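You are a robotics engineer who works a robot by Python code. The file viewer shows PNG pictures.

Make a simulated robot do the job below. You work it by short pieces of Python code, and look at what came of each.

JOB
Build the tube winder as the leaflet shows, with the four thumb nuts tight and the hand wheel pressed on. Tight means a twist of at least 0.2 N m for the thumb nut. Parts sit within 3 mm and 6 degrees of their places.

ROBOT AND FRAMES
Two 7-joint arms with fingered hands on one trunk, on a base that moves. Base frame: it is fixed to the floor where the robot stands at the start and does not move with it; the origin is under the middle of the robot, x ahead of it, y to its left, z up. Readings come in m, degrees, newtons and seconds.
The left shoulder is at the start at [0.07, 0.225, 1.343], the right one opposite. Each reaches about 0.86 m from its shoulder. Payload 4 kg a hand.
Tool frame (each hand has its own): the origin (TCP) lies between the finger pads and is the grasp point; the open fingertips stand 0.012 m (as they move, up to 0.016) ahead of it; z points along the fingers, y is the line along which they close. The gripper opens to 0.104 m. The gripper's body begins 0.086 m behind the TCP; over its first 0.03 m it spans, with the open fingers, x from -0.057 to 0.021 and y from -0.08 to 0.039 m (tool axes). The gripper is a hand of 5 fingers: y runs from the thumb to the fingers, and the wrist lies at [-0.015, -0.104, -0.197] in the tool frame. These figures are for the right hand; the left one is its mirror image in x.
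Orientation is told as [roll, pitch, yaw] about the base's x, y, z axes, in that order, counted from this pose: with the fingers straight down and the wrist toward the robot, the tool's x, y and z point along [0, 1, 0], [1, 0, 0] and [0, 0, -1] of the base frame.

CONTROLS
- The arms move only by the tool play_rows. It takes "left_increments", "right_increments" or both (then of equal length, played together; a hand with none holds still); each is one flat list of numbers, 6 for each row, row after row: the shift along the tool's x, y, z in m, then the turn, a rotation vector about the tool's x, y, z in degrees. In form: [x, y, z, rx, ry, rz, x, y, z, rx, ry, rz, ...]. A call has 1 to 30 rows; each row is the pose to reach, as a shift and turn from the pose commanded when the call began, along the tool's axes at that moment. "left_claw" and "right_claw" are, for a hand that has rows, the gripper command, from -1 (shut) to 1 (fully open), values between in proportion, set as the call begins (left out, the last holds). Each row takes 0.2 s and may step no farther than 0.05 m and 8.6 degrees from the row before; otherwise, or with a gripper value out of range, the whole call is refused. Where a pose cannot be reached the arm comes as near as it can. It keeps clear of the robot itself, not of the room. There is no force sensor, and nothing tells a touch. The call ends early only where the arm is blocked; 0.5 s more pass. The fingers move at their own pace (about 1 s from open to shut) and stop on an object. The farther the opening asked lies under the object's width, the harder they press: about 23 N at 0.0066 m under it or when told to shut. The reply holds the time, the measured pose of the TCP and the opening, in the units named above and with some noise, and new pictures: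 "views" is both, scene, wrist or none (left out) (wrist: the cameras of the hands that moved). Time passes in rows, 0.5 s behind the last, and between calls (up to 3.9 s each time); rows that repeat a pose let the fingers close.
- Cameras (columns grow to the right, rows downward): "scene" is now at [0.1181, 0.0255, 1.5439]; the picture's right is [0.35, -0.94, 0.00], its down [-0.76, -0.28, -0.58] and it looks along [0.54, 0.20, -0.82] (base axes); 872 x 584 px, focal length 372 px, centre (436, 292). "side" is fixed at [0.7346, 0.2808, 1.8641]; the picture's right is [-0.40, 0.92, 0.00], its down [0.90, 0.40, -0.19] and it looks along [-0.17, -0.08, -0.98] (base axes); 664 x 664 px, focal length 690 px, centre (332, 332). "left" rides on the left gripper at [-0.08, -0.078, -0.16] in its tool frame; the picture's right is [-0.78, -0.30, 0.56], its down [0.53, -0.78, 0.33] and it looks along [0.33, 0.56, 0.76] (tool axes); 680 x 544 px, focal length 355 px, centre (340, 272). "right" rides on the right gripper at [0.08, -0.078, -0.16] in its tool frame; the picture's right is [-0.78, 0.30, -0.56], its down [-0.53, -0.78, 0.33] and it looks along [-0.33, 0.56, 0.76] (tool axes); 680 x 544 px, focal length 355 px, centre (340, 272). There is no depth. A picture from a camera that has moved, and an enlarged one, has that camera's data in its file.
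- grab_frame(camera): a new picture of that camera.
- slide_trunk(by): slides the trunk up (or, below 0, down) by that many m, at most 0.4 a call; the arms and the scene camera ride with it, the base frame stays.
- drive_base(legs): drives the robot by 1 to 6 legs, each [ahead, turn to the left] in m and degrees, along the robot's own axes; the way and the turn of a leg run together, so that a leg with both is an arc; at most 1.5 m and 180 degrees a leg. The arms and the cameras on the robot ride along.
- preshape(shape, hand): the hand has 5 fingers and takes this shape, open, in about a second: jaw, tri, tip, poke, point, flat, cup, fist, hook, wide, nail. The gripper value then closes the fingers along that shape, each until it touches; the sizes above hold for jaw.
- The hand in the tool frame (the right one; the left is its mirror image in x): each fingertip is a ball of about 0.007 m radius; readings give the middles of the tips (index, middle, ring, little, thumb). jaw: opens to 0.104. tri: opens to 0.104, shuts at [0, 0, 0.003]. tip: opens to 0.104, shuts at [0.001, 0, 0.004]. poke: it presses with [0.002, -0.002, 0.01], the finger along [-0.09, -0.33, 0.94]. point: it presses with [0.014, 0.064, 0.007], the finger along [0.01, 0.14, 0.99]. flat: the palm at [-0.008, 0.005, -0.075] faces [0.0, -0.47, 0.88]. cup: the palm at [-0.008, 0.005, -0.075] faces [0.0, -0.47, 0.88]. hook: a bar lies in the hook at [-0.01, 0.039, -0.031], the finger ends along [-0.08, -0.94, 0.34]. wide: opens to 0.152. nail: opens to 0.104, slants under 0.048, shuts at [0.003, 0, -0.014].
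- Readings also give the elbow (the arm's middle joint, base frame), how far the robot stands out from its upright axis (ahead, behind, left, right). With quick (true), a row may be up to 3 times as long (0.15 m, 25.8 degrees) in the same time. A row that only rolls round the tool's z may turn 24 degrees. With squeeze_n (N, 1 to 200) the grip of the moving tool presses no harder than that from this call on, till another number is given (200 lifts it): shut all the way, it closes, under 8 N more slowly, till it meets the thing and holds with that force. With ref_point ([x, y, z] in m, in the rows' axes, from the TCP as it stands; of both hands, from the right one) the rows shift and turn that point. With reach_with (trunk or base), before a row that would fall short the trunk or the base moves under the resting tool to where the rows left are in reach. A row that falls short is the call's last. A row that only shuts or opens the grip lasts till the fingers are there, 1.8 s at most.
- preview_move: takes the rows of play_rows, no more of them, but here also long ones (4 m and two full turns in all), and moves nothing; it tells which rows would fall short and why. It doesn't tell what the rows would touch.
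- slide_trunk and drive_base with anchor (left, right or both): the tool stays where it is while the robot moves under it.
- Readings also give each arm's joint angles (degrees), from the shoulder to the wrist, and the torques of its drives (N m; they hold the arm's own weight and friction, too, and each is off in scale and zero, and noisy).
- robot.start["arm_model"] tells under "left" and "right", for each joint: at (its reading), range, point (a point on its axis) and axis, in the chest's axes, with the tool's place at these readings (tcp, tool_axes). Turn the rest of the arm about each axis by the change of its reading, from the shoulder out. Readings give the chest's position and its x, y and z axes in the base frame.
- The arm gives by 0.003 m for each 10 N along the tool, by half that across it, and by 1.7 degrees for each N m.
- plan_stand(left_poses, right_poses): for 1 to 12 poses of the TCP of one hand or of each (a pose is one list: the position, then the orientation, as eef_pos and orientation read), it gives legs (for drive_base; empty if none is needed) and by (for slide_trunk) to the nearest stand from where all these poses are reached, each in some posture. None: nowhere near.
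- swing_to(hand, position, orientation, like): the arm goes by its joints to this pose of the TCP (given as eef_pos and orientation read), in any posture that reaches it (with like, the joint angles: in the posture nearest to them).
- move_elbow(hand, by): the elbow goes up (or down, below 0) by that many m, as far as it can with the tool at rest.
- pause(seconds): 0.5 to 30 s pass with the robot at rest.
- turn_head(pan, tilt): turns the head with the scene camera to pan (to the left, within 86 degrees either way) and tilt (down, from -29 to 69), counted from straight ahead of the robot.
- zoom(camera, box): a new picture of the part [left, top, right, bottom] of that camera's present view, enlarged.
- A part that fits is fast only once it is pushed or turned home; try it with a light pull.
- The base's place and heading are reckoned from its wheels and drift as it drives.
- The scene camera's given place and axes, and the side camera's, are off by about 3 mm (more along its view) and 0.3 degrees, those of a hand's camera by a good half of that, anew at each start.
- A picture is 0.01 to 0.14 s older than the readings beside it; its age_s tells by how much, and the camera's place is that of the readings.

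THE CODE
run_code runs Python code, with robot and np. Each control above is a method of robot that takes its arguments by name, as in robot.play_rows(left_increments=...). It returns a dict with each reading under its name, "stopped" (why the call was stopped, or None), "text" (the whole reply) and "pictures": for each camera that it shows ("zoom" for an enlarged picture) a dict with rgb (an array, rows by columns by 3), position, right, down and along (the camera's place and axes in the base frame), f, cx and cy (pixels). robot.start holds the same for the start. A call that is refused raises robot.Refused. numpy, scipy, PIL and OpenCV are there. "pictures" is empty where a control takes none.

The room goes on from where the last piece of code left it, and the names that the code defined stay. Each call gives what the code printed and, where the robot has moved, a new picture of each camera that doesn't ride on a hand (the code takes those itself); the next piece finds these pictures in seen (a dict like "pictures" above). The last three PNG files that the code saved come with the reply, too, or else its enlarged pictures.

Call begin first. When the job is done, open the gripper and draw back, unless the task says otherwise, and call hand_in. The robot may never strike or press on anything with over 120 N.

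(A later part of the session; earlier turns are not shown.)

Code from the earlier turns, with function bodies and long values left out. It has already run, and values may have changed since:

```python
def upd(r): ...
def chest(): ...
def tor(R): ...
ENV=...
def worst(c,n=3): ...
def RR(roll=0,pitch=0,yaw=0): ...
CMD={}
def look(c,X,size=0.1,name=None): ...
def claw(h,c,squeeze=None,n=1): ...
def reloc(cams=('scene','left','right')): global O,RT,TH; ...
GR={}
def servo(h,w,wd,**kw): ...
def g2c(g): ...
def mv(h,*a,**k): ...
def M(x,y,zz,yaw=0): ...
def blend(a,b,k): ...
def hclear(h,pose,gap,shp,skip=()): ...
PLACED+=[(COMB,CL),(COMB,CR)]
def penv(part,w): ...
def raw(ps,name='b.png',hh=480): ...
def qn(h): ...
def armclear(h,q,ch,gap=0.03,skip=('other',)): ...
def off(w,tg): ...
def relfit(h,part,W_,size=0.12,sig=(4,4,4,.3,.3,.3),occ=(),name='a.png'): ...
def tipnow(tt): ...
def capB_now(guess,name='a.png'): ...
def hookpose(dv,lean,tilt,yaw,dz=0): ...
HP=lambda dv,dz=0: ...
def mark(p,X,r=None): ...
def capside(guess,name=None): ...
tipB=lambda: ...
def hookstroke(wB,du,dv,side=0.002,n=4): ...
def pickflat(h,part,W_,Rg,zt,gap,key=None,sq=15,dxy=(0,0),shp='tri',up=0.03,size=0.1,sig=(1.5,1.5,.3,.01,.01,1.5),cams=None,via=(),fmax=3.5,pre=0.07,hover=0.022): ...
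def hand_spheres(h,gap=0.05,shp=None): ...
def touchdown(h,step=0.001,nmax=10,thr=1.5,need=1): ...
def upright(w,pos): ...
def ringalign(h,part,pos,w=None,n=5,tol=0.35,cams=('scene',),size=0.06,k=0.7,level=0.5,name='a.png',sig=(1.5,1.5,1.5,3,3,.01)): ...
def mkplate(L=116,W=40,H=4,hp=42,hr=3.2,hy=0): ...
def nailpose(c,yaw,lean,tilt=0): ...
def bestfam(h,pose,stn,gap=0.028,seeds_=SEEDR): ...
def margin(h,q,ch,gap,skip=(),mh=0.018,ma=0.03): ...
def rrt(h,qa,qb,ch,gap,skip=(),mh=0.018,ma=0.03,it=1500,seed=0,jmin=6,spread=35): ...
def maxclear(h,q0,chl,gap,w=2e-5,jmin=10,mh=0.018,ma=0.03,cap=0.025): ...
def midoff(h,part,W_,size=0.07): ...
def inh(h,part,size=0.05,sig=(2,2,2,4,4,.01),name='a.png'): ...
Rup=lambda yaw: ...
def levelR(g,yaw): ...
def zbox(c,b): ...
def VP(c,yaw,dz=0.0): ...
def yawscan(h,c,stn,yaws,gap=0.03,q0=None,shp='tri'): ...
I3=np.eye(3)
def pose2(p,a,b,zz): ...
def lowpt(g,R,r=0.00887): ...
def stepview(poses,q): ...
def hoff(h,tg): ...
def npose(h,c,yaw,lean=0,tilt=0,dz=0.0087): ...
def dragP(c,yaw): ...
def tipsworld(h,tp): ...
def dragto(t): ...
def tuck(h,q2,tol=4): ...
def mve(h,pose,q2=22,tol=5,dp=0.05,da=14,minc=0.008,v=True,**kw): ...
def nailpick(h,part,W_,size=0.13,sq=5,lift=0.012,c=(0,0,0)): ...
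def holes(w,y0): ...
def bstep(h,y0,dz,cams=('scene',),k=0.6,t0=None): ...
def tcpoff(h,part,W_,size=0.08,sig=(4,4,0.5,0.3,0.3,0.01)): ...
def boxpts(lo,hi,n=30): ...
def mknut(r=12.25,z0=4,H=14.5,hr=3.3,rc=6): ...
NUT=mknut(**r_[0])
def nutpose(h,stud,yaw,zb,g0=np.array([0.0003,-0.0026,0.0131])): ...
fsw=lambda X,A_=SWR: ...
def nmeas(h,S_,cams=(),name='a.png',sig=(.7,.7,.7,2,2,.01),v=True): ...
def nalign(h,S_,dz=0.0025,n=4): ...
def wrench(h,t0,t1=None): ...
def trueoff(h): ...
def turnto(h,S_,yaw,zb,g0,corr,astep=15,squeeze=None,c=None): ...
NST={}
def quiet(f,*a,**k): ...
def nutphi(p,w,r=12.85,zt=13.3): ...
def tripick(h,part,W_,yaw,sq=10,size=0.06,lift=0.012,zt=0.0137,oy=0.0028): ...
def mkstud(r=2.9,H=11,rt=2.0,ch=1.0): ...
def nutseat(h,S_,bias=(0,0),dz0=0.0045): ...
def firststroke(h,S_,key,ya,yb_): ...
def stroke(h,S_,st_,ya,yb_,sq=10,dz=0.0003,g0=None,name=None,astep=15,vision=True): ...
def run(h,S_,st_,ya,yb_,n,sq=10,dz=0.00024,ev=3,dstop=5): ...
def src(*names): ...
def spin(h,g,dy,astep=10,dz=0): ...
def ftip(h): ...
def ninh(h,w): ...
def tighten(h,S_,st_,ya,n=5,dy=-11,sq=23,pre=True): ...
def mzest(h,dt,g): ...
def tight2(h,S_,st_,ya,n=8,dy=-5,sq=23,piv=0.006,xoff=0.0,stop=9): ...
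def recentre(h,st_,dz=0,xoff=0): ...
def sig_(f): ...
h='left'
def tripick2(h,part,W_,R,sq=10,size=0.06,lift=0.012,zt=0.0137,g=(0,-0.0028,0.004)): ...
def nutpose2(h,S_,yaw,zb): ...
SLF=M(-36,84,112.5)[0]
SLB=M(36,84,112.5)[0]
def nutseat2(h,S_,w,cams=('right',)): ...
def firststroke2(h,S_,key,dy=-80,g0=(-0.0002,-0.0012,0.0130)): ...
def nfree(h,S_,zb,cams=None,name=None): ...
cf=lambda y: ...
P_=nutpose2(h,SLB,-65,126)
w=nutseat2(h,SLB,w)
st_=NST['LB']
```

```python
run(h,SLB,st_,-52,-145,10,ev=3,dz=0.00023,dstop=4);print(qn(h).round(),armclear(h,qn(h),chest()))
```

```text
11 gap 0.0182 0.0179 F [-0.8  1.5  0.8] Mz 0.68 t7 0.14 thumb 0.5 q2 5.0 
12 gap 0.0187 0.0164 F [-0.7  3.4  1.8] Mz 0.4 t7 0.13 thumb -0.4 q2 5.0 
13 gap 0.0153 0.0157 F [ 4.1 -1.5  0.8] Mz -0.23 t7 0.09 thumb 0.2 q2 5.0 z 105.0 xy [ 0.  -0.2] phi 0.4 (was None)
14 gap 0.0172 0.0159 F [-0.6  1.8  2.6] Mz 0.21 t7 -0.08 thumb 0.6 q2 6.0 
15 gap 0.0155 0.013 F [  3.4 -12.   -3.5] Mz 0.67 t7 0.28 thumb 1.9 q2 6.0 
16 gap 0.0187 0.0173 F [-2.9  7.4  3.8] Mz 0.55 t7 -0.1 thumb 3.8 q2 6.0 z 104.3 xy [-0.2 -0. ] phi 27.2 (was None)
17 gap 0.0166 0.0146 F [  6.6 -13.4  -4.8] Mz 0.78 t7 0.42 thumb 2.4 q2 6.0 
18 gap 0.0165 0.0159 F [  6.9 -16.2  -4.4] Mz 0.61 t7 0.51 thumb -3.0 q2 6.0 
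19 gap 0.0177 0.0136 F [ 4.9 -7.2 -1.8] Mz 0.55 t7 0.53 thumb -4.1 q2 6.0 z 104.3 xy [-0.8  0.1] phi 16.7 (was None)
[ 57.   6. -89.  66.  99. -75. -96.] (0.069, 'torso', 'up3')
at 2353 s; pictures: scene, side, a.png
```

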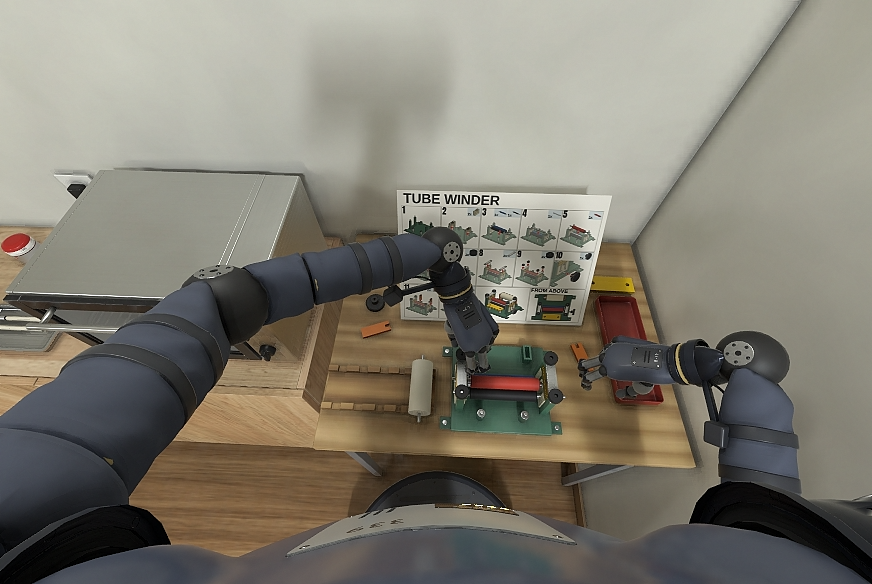

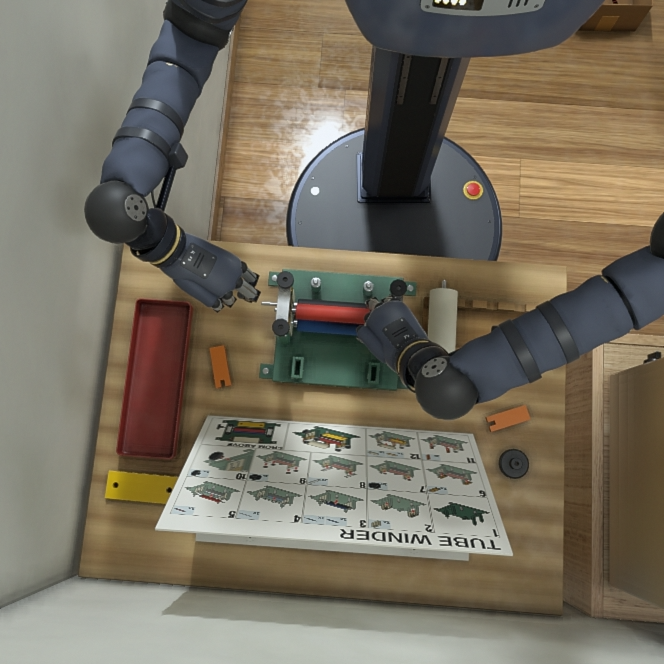

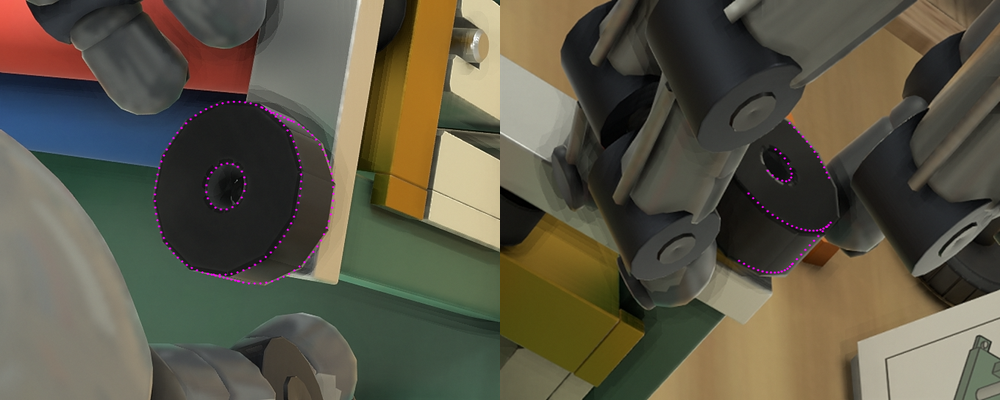

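```python
upd(robot.move_elbow(hand='left',by=-0.05))
st_['w']=(np.r_[SLB[:2],st_['zb']],I3);st_['g0']=np.array([-0.0002,-0.002,0.0131])
tight2('left',SLB,st_,-70,n=9,sq=200,piv=0.004)
```

```text
open [-0.4 -1.8 12.3] phi 15.7
shut [[-9.3, 12.7, 5.1], [8.5, 14.0, 3.0], [-0.3, -19.4, 2.5]] 0.015
-75.0 [[-9.2, 13.8, 4.6], [7.7, 13.0, 3.1], [0.3, -17.6, 3.0]] [-1.  -1.6 12.9] turn 1.1 F [0.8 3.1 0.9] Mz 0.04+-0.05
-80.0 [[-10.1, 12.7, 3.6], [10.1, 12.5, 3.6], [-1.1, -17.6, 3.5]] [-0.7 -1.2 14.2] turn -0.6 F [2.2 2.6 1.3] Mz -0.03+-0.05
-85.0 [[-9.3, 13.6, 5.6], [8.7, 10.5, 4.3], [-1.1, -17.6, 3.5]] [-1.  -1.9 13.1] turn 0.0 F [4.8 2.2 0.8] Mz 0.15+-0.05
-90.0 [[-9.1, 14.2, 5.6], [8.7, 10.5, 4.3], [-3.0, -17.5, 2.9]] [-1.7 -2.3 12.5] turn -0.2 F [5.9 2.5 0.8] Mz 0.14+-0.05
-95.0 [[-10.0, 13.9, 5.2], [10.3, 12.6, 3.3], [-2.1, -17.2, 3.6]] [-0.  -0.6 13.7] turn 0.8 F [4.7 1.1 0.5] Mz 0.26+-0.05
-100.0 [[-11.1, 13.2, 4.3], [10.2, 11.9, 2.6], [-2.1, -17.2, 3.6]] [-0.8 -1.  12.6] turn -1.2 F [5.2 1.4 1.2] Mz 0.15+-0.05
-105.0 [[-11.3, 12.6, 5.1], [8.0, 10.7, 2.7], [-2.1, -17.2, 3.6]] [-1.3 -0.9 13. ] turn -2.0 F [7.7 1.  1.4] Mz 0.43+-0.05
-110.0 [[-11.0, 14.4, 5.0], [9.5, 10.9, 2.5], [-2.1, -17.2, 3.6]] [-1.4 -0.9 13.2] turn -2.8 F [7.6 0.6 0.8] Mz 0.45+-0.05
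-115.0 [[-9.5, 14.5, 5.2], [9.4, 9.4, 2.7], [-2.1, -17.2, 3.6]] [-2.  -1.3 13.1] turn -6.4 F [10.7  1.8  2.8] Mz 0.56+-0.05
released phi 9.2 turned -6.5 max Mz 0.56
at 2373 s; pictures: scene, side, a.png
```

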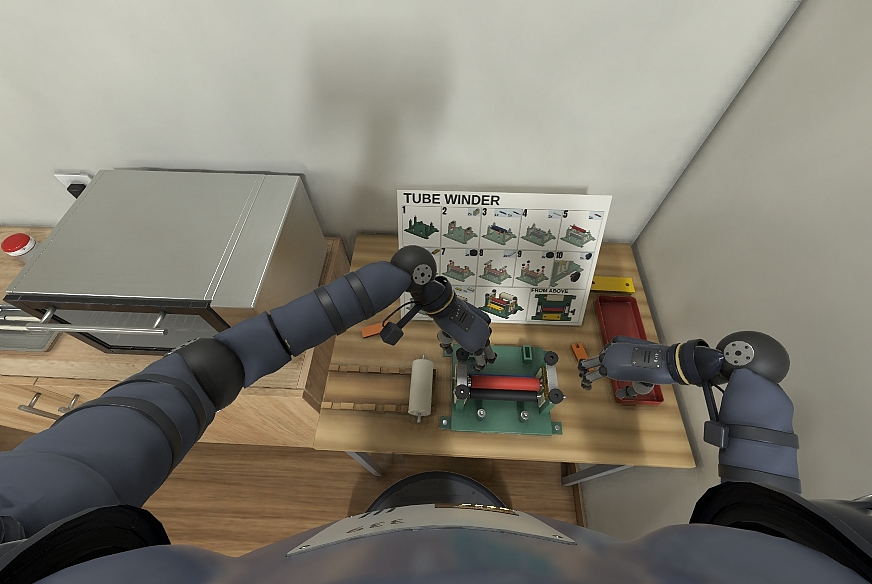

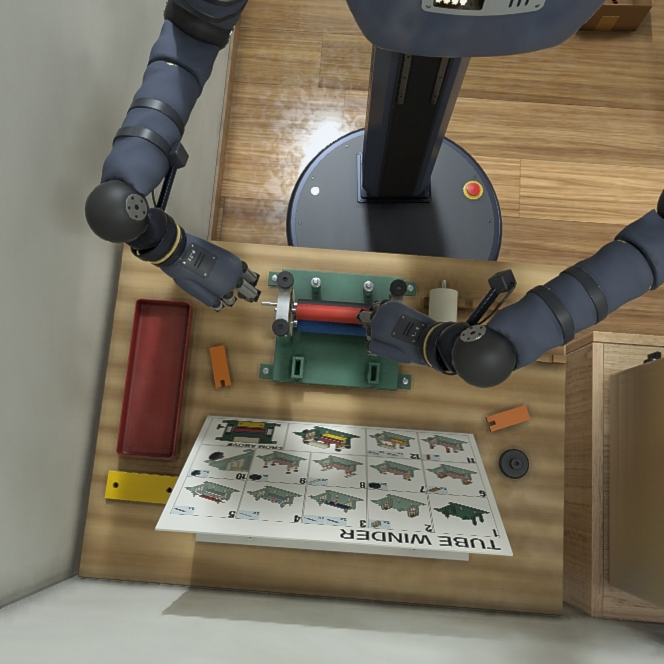

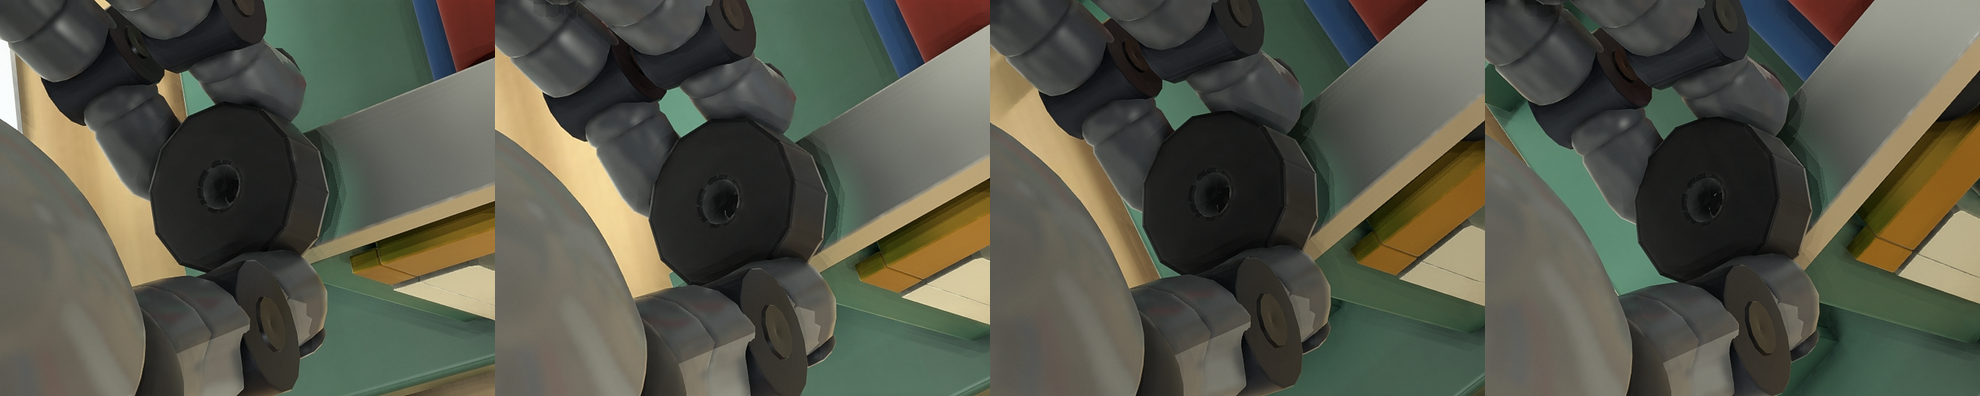

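```python
WNLB=(np.r_[SLB[:2],M(0,0,104.0)[0][2]],I3)
def hop(h,stA,S2,st2,yaw,q2):
    recentre(h,stA);mv(h,d=[0,0,0.022],free=False,check=False,v=False)
    co=st2['ca']*[1,1,0];P_=nutpose(h,S2,yaw,104+22,st2['g0']);mve(h,(P_[0]-co,P_[1]),q2=q2,tol=6,minc=0.002)
    recentre(h,st2,dz=0.022);mv(h,d=[0,0,-0.0215],free=False,check=False,v=False,step=0.008)
s2=NST['LF'];s2['g0']=np.array([-0.0002,-0.002,0.0135]);s2['w']=(np.r_[SLF[:2],M(0,0,104.2)[0][2]],I3);s2['zb']=s2['w'][0][2]
hop(h,st_,SLF,s2,-100,20);PLACED.append((NUT,WNLB));ENV['NutLB']=penv(NUT,WNLB)
st_=s2;tight2('left',SLF,st_,-70,n=10,sq=200,piv=0.005)
```

```text
left [-0.0446  0.0839  0.8975] [  -0.   -0. -100.] q [ 50.  24. -89. 104.  68. -51. -30.] (0.095, 'torso', 'up3') [(0.0168, 'NutLF', 19), (0.0206, 'postL', 26)] err [-0.7  0.7 -0.9]
open [ 0.1 -1.7 13.1] phi 11.0
shut [[-7.6, 13.9, 3.0], [8.7, 16.2, 3.8], [1.1, -18.2, 1.8]] 0.0177
-75.0 [[-7.6, 14.9, 3.4], [8.8, 13.3, 3.0], [-0.9, -18.2, 2.5]] [-0.7 -1.7 12. ] turn 0.1 F [ 0.8 -1.8 -0.4] Mz 0.05+-0.05
-80.0 [[-7.6, 14.9, 3.4], [9.7, 13.0, 1.8], [-2.0, -17.3, 0.9]] [-0.5 -1.1 13. ] turn 0.0 F [ 1.9 -2.1  0. ] Mz -0.04+-0.05
-85.0 [[-9.8, 14.9, 3.7], [8.7, 11.9, 2.4], [-3.3, -16.8, 3.2]] [-0.7 -1.1 12.8] turn 1.0 F [ 2.7 -1.3  2.4] Mz 0.05+-0.06
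-90.0 [[-9.8, 14.9, 3.7], [8.7, 12.1, 3.4], [-2.5, -16.8, 1.8]] [-0.3 -0.4 14. ] turn -0.8 F [ 4.1 -3.4 -1.5] Mz 0.19+-0.06
-95.0 [[-9.8, 14.9, 3.7], [8.7, 12.1, 3.4], [-4.4, -16.2, 2.1]] [-1.3 -1.1 12.7] turn -0.8 F [ 3.3 -3.3 -0.7] Mz 0.18+-0.06
-100.0 [[-8.8, 14.3, 3.2], [8.7, 12.1, 3.4], [-4.4, -16.2, 2.1]] [-1.1 -1.2 12.4] turn -3.4 F [ 4.4 -2.3  0.1] Mz 0.27+-0.06
-105.0 [[-8.8, 14.3, 3.2], [10.9, 12.3, 3.4], [-2.7, -16.5, 1.6]] [-0.3 -0.9 12.8] turn -8.2 F [ 4.9 -3.2  0.9] Mz 0.34+-0.05
-110.0 [[-8.8, 15.4, 3.5], [10.9, 12.3, 3.4], [-1.6, -15.7, 2.4]] [-0.1 -0.9 12.3] turn -14.7 F [ 5.2 -3.8  0.5] Mz 0.30+-0.05
-115.0 [[-8.8, 15.4, 3.5], [10.4, 13.0, 2.8], [0.1, -17.7, 1.7]] [ 0.1 -0.7 12.9] turn -20.1 F [ 5.4 -2.8  1.5] Mz 0.27+-0.05
-120.0 [[-9.1, 14.8, 3.4], [10.4, 13.0, 2.8], [0.1, -17.7, 1.7]] [ 0.  -0.9 12.6] turn -23.5 F [ 7.2 -2.9  1.5] Mz 0.33+-0.05
released phi 16.9 turned -24.1 max Mz 0.34
at 2400 s; pictures: scene, side, a.png
```

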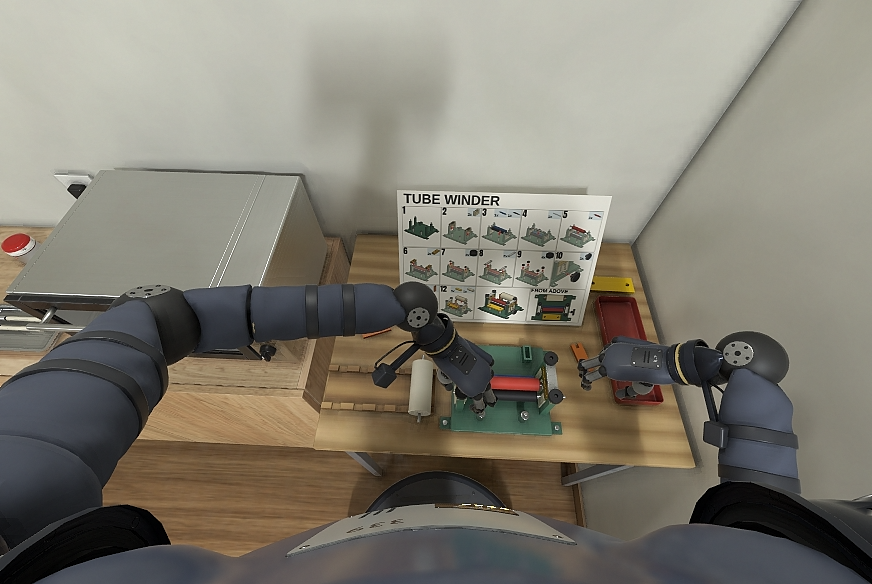

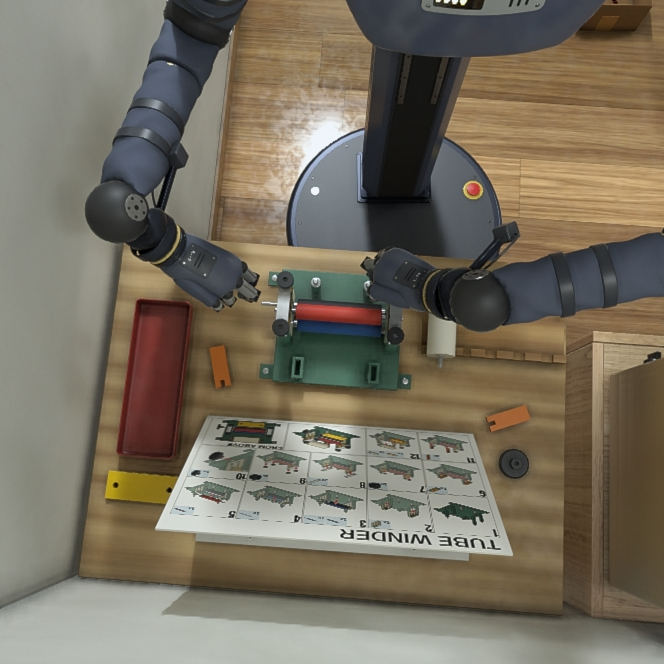

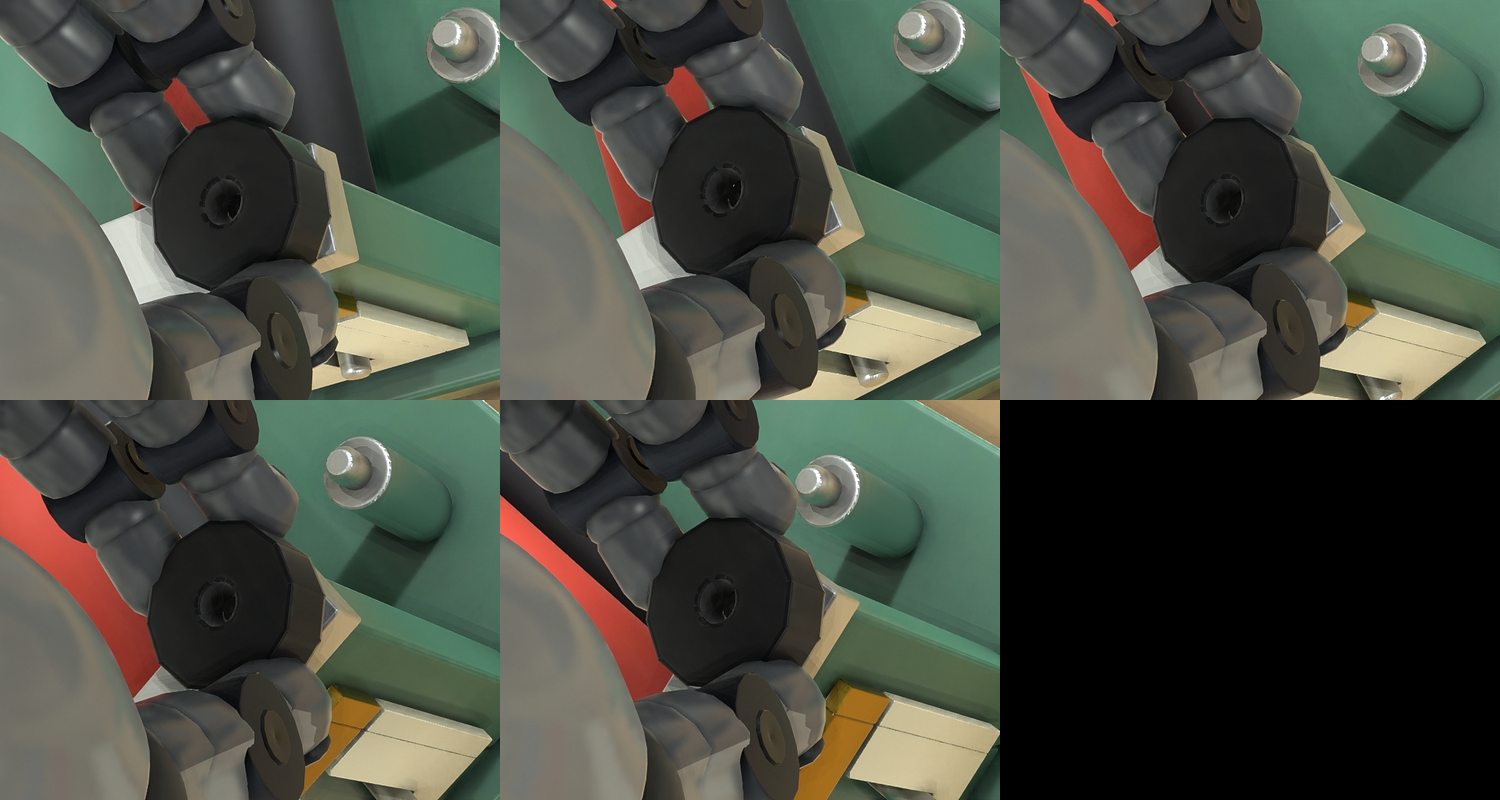

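```python
upd(robot.move_elbow(hand='left',by=-0.05));recentre(h,st_)
tight2('left',SLF,st_,-72,n=11,sq=200,piv=0.006)
```

```text
open [-0.2 -2.1 13.4] phi 17.0
shut [[-9.9, 11.9, 3.9], [7.6, 14.1, 4.1], [0.3, -19.1, 3.0]] 0.0135
-77.0 [[-9.9, 11.9, 3.9], [8.1, 13.0, 4.1], [-2.4, -19.5, 2.6]] [-0.2 -2.4 13.5] turn 0.1 F [0.6 4.7 2.1] Mz 0.05+-0.05
-82.0 [[-9.9, 11.9, 3.9], [9.2, 13.1, 3.8], [-4.8, -19.2, 2.3]] [-0.7 -2.6 13.5] turn -0.7 F [ 1.6  1.5 -0.2] Mz 0.04+-0.05
-87.0 [[-9.9, 11.9, 3.9], [10.2, 12.2, 3.6], [-3.7, -18.4, 3.6]] [ 0.2 -2.2 13.5] turn -0.9 F [ 3.   1.1 -0.5] Mz 0.08+-0.05
-92.0 [[-9.9, 11.9, 3.9], [9.8, 10.8, 4.4], [-3.7, -18.4, 3.6]] [-0.  -3.  12.5] turn -1.7 F [ 3.1 -0.3 -1.5] Mz 0.39+-0.05
-97.0 [[-9.1, 12.4, 5.0], [9.5, 11.2, 3.0], [-5.2, -18.1, 3.6]] [ 0.2 -2.8 12.8] turn -2.6 F [ 2.9  0.4 -0.2] Mz 0.34+-0.05
-102.0 [[-10.2, 11.1, 4.1], [10.6, 12.2, 2.6], [-3.4, -16.8, 1.9]] [ 3.1 -1.6 13.7] turn -1.7 F [ 1.4 -0.6 -1.1] Mz 0.24+-0.05
-107.0 [[-9.3, 10.1, 4.0], [8.5, 13.2, 3.8], [-4.2, -17.4, 2.4]] [ 3.4 -2.5 13.3] turn -3.1 F [ 1.1 -0.2 -0.6] Mz 0.35+-0.05
-112.0 [[-9.3, 10.1, 4.0], [8.5, 13.2, 3.8], [-4.2, -17.4, 2.4]] [ 3.2 -3.3 11.9] turn -7.5 F [ 1.3 -0.7 -0.7] Mz 0.35+-0.05
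-117.0 [[-9.3, 10.1, 4.0], [8.5, 13.2, 3.8], [-4.2, -17.4, 2.4]] [ 3.8 -2.9 12.8] turn -12.0 F [ 1.2 -0.6 -0.8] Mz 0.40+-0.05
-122.0 [[-8.5, 9.4, 3.8], [8.5, 13.2, 3.8], [-2.8, -18.4, 2.8]] [ 4.2 -3.2 12.8] turn -17.4 F [ 3.1 -1.5  0.2] Mz 0.38+-0.05
-127.0 [[-7.7, 2.5, 2.2], [7.7, 13.3, 4.0], [0.8, -16.6, 2.1]] [10.4 -3.  11.7] turn -14.7 F [-8.4 -5.8 -2.1] Mz 0.28+-0.05
released phi 1.0 turned -16.0 max Mz 0.40
at 2422 s; pictures: scene, side, a.png
```

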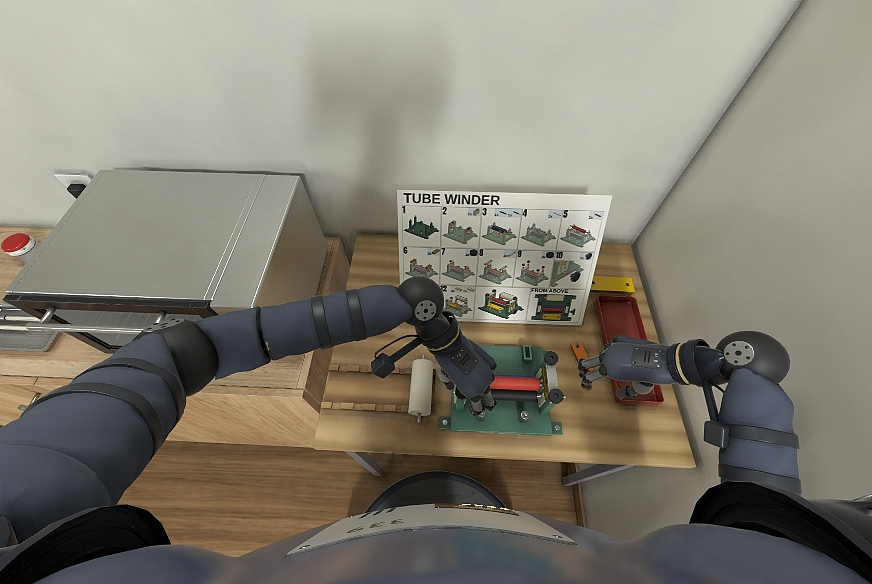

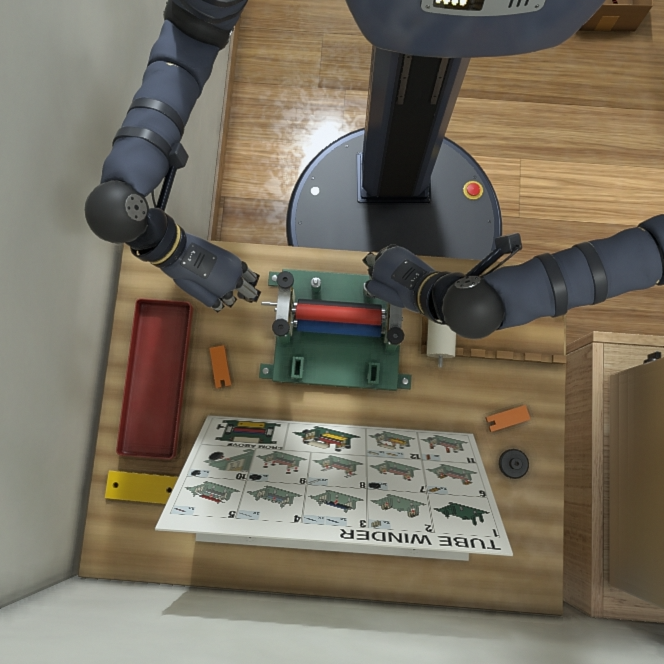

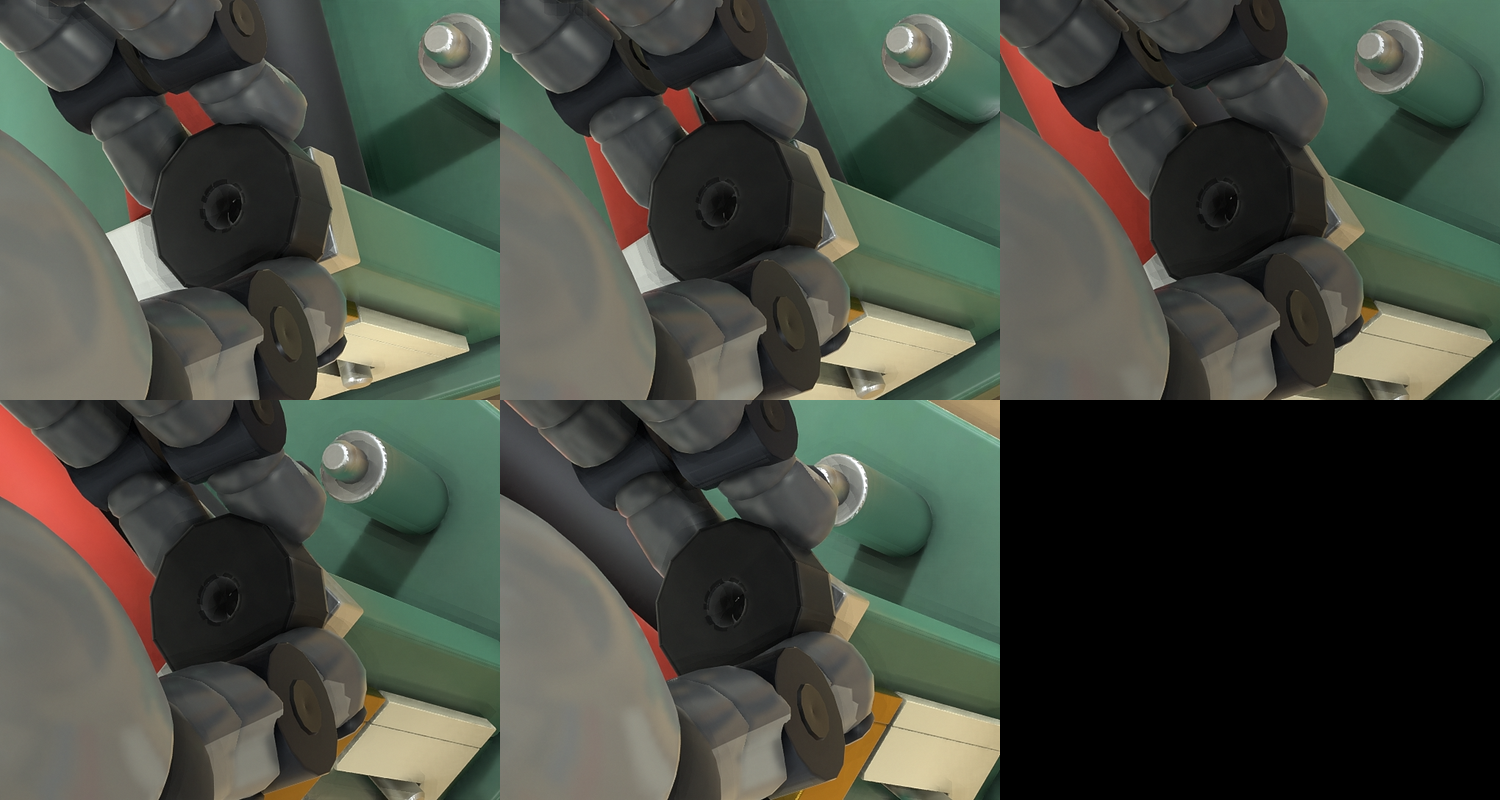

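```python
s2=NST['LB'];s2['g0']=np.array([-0.0002,-0.002,0.0136]);s2['w']=(np.r_[SLB[:2],M(0,0,104.2)[0][2]],I3);s2['zb']=s2['w'][0][2]
hop(h,st_,SLB,s2,-100,14);st_=s2
tight2('left',SLB,st_,-72,n=10,sq=200,piv=0.006)
```

```text
left [0.0273 0.0843 0.8976] [  -0.   -0. -100.] q [ 47.  20. -78.  90.  76. -58. -45.] (0.084, 'torso', 'up3') [(0.0163, 'NutLB', 19), (0.0197, 'postL', 26)] err [ 0.4  0.6 -0.9]
open [-0.7 -1.3 12.7] phi 9.4
shut [[-11.1, 14.5, 4.3], [8.9, 13.1, 3.1], [-2.2, -17.5, 2.8]] 0.014
-77.0 [[-8.0, 14.8, 4.5], [9.1, 12.5, 4.2], [-1.6, -18.3, 3.5]] [-0.6 -1.9 13.2] turn -0.7 F [ 2.2 -1.8  0.6] Mz 0.04+-0.05
-82.0 [[-8.0, 14.8, 4.5], [9.1, 13.0, 3.4], [-3.3, -17.5, 3.1]] [-0.4 -1.5 14.1] turn -2.3 F [ 2.8 -2.5 -1.3] Mz 0.20+-0.05
-87.0 [[-8.0, 14.8, 4.5], [10.2, 11.4, 3.3], [1.2, -17.4, 2.0]] [-1.5 -1.9 13.1] turn 0.1 F [ 5.  -2.5  0.8] Mz 0.12+-0.05
-92.0 [[-6.2, 14.6, 3.9], [10.2, 11.4, 3.3], [1.2, -17.4, 2.0]] [-1.2 -1.4 14.2] turn 0.1 F [ 7.8 -0.9  2.4] Mz 0.30+-0.05
-97.0 [[-6.2, 14.6, 3.9], [9.9, 10.0, 2.8], [0.8, -17.4, 3.0]] [-1.8 -1.2 13.9] turn -0.8 F [ 7.4 -1.6  0.6] Mz 0.04+-0.05
-102.0 [[-6.2, 14.6, 3.9], [9.9, 10.0, 2.8], [-0.6, -17.5, 3.3]] [-2.  -1.  14.4] turn -0.4 F [ 9.2 -1.5  1.1] Mz 0.34+-0.05
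-107.0 [[-7.8, 16.3, 3.7], [9.0, 8.9, 2.3], [-2.4, -16.4, 2.6]] [-2.9 -1.2 14.2] turn -0.9 F [12.1 -0.7  3. ] Mz 0.34+-0.05
-112.0 [[-7.8, 16.3, 3.7], [9.0, 8.9, 2.3], [-2.4, -16.4, 2.6]] [-3.2 -1.7 13.2] turn -6.0 F [11.8 -1.7  2.8] Mz 0.26+-0.05
-117.0 [[-8.2, 14.5, 3.6], [9.2, 10.1, 3.5], [-0.8, -17.4, 2.6]] [-2.4 -1.3 14.2] turn -10.3 F [13.6 -2.2  2.7] Mz 0.33+-0.05
-122.0 [[-8.2, 14.5, 3.6], [10.2, 9.6, 2.8], [-1.3, -17.2, 3.0]] [-2.  -2.  13.4] turn -15.6 F [13.3 -2.8  3.3] Mz 0.35+-0.05
released phi 24.8 turned -14.6 max Mz 0.35
at 2448 s; pictures: scene, side, a.png
```

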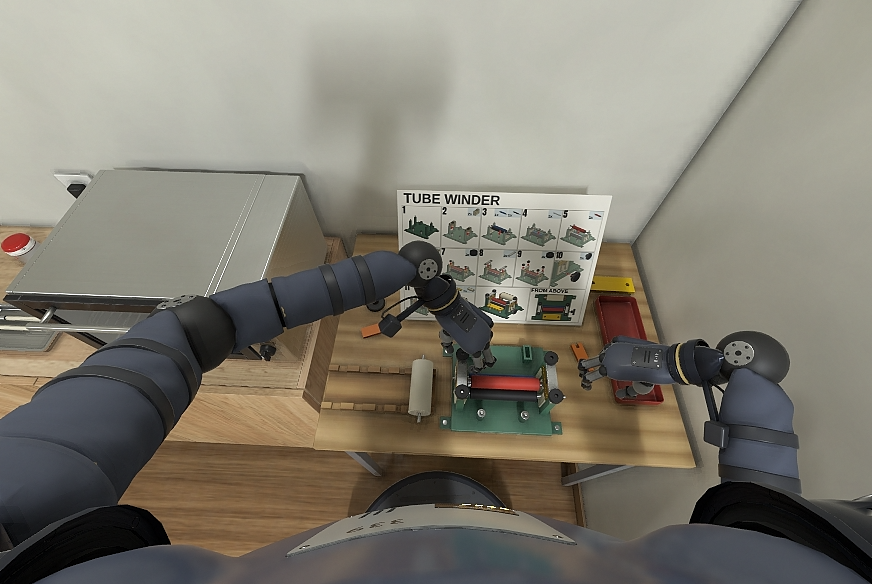

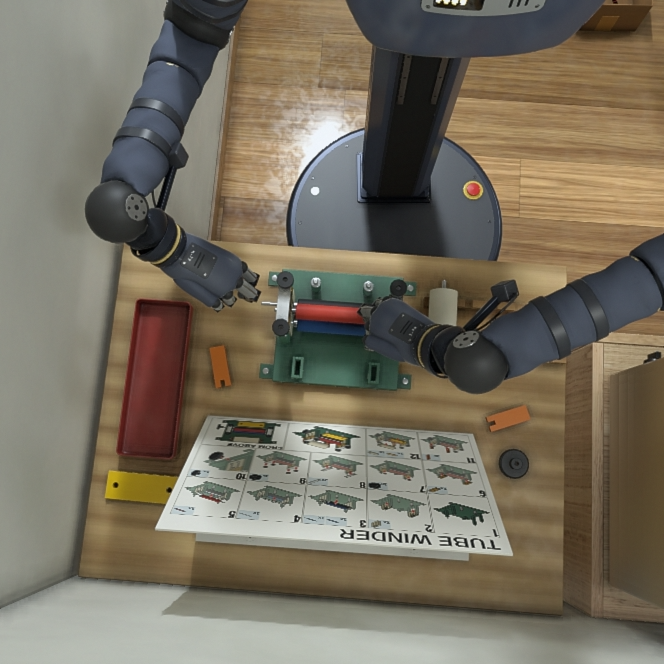

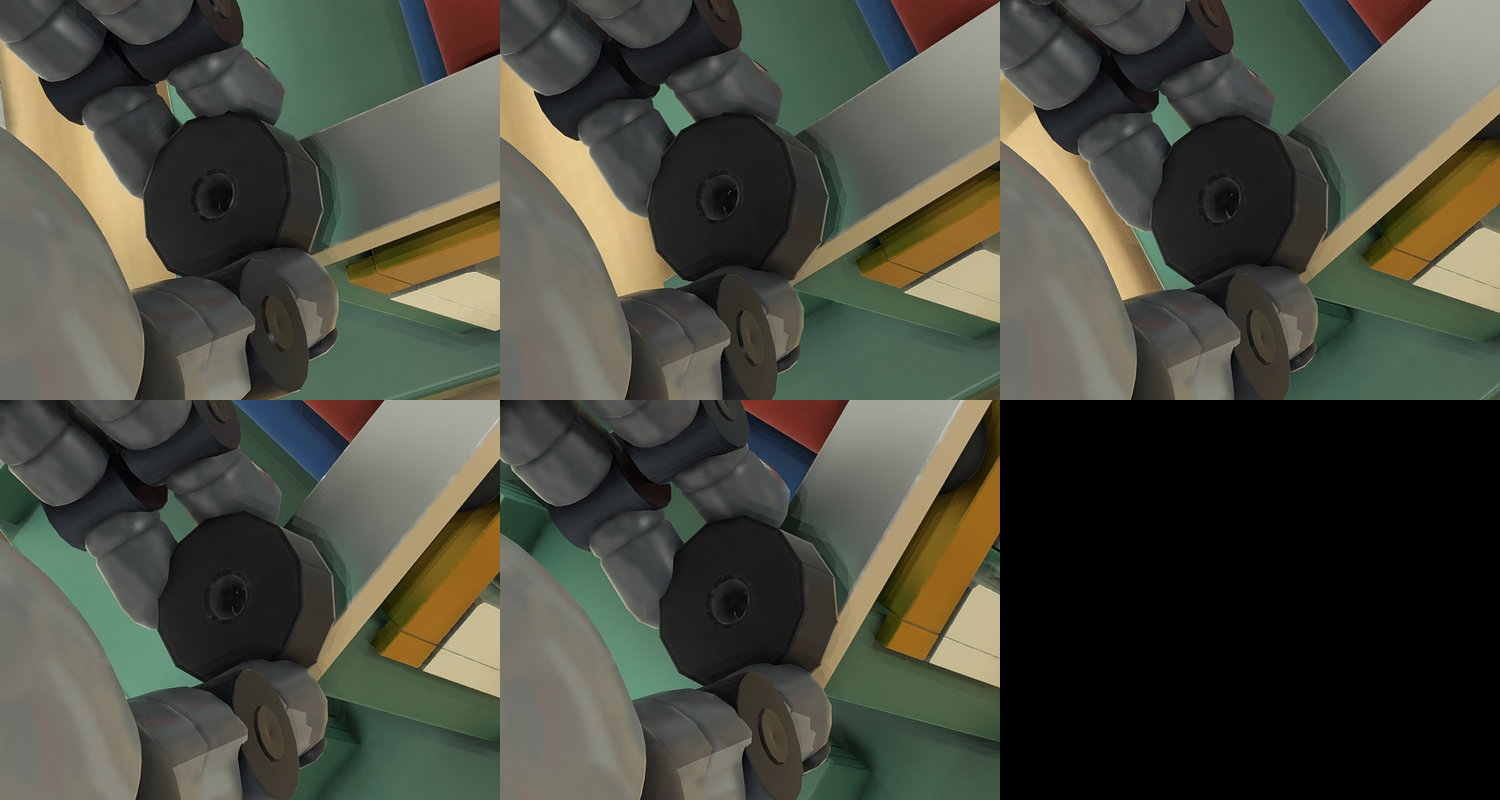

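```python
upd(robot.move_elbow(hand='left',by=-0.05));recentre(h,st_)
tight2('left',SLB,st_,-72,n=10,sq=200,piv=0.007,xoff=0.0005)
```

```text
open [-0.3 -2.  13.9] phi 25.1
shut [[-8.7, 14.6, 4.1], [8.9, 14.0, 2.7], [-0.1, -17.8, 3.1]] 0.0176
-77.0 [[-8.7, 14.6, 4.1], [9.8, 13.2, 2.9], [-0.8, -17.1, 3.6]] [-0.1 -0.9 14. ] turn 0.2 F [ 1.7 -1.  -0.3] Mz 0.12+-0.05
-82.0 [[-8.7, 14.6, 4.1], [9.8, 13.2, 2.9], [-2.0, -17.1, 3.7]] [-0.3 -0.6 14.2] turn -0.4 F [ 2.9 -1.2  1. ] Mz 0.04+-0.05
-87.0 [[-8.0, 15.3, 4.3], [9.9, 11.3, 2.9], [-3.4, -17.6, 2.2]] [-0.8 -0.9 13.5] turn -0.4 F [5.  0.1 1.1] Mz 0.20+-0.05
-92.0 [[-8.0, 15.3, 4.3], [9.9, 11.3, 2.9], [-4.4, -17.3, 3.0]] [-0.8 -0.9 13.7] turn -1.2 F [ 5.8 -0.3  1.9] Mz 0.25+-0.05
-97.0 [[-8.2, 14.2, 4.1], [9.5, 13.9, 2.7], [-2.9, -16.4, 3.1]] [ 1.5 -1.5 13.7] turn -0.5 F [ 3.5 -0.   1.4] Mz 0.31+-0.05
-102.0 [[-8.4, 11.0, 2.3], [9.3, 14.1, 4.0], [-1.5, -17.5, 2.0]] [ 3.8 -1.4 13.8] turn -0.4 F [ 1.2 -2.1  0.1] Mz 0.27+-0.05
-107.0 [[-8.7, 9.7, 2.0], [9.3, 15.0, 3.6], [-1.4, -15.0, 1.9]] [ 5.  -1.2 13.1] turn -0.4 F [ 0.3 -2.1  0.7] Mz 0.34+-0.05
-112.0 [[-7.9, 6.3, 1.0], [7.3, 14.8, 4.0], [1.9, -13.0, 0.5]] [ 9.8 -2.3 12.8] turn -0.3 F [-7.9 -4.9 -1.5] Mz 0.20+-0.05
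-117.0 [[-7.9, 6.3, 1.0], [7.3, 14.8, 4.0], [1.1, -12.8, 0.5]] [10.  -2.3 12.9] turn -1.2 F [-8.1 -3.9 -1.4] Mz 0.20+-0.05
-122.0 [[-7.9, 6.3, 1.0], [6.5, 14.7, 3.2], [1.1, -12.8, 0.5]] [ 9.7 -3.1 11.8] turn -2.8 F [-6.2 -2.9 -0.7] Mz 0.24+-0.05
released phi 24.6 turned -0.5 max Mz 0.34
at 2470 s; pictures: scene, side, a.png
```

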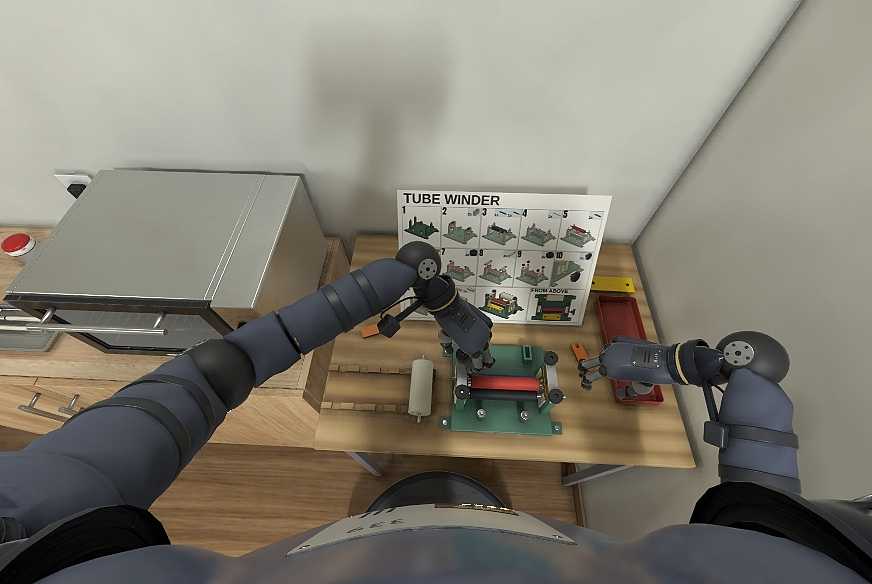

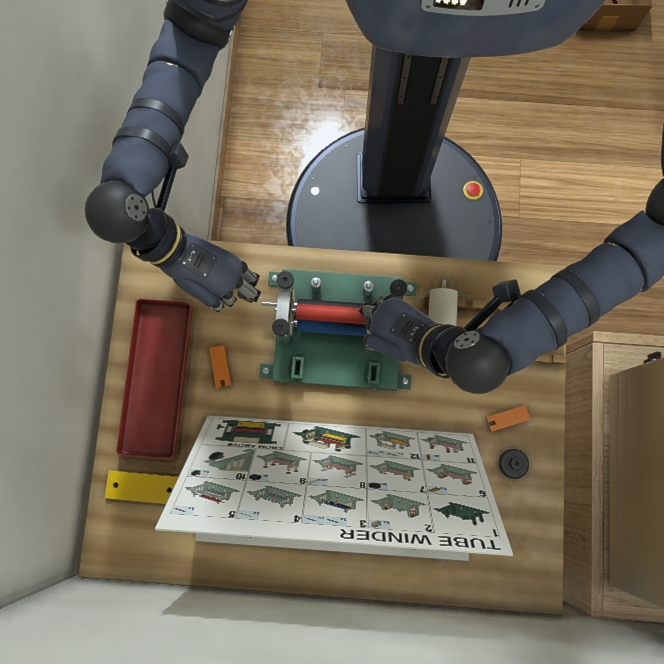

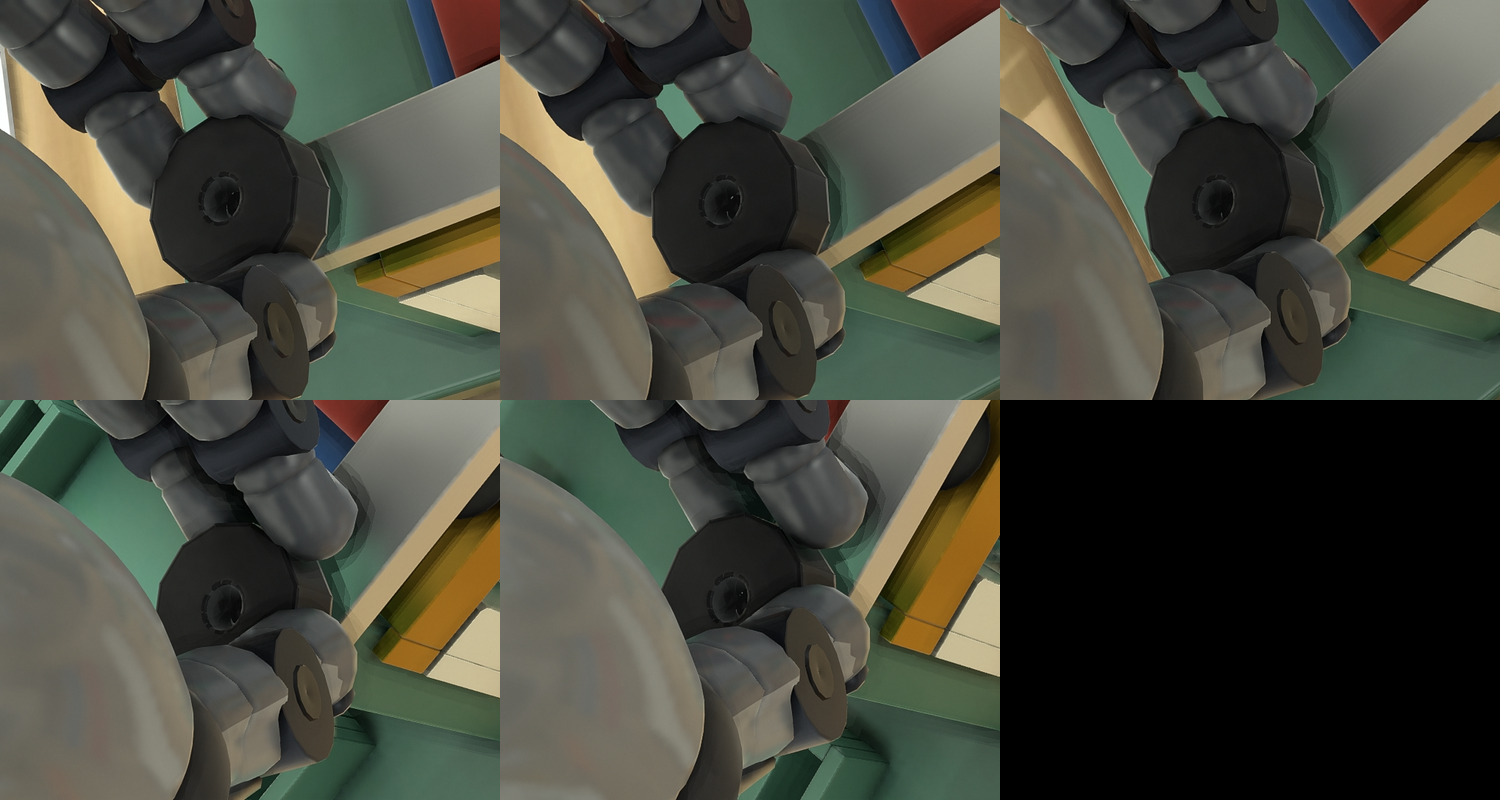

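```python
recentre(h,st_);mv(h,d=[0,0,0.035],free=False,check=False,v=False);claw(h,g2c(0.04),squeeze=10,n=1)
mve(h,(np.array([0.0,0.2,0.95]),RR(0,0,-60)),q2=24,tol=6)
mve(h,(np.array([0.03,0.29,0.95]),RR(0,0,-20)),q2=24,tol=6)
reloc(('scene',))
def leafpt(a,b):
    "a: 0..1 left to right, b: 0..1 top to bottom"
    return np.array([0.306+(0.154-0.306)*b,0.224-0.421*a,1.026+(0.759-1.026)*b])
ps=[look('scene',leafpt(0.895,0.53),0.095),look('scene',leafpt(0.83,0.84),0.13)]
raw(ps,'a.png',640);raw([look('scene',leafpt(0.53,0.84),0.13),look('scene',leafpt(0.2,0.84),0.17)],'b.png',640)
```

```text
left [-0.0001  0.2     0.95  ] [ -0.   0. -60.] q [  7.  23. -31. 123.  40. -80. -21.] (0.062, 'torso', 'up3') [(0.0974, 'NutLB', 26), (0.1013, 'postL', 26)] err [-1.1  0.6  0. ]
left [0.03   0.2901 0.95  ] [  0.   0. -20.] q [ -3.  20. -18. 127.  18. -79.   4.] (0.055, 'torso', 'up3') [(0.0975, 'oven', 45), (0.1592, 'paper', 26)] err [-0.1  1.3 -0.3]
scene 115 dp [-0.  -0.1  0.4] dr [ 0.   -0.01  0.  ] 0.03
reloc yaw 0.003 t [-0.  -0.1  0. ]
at 2484 s; pictures: scene, side, a.png, b.png
```

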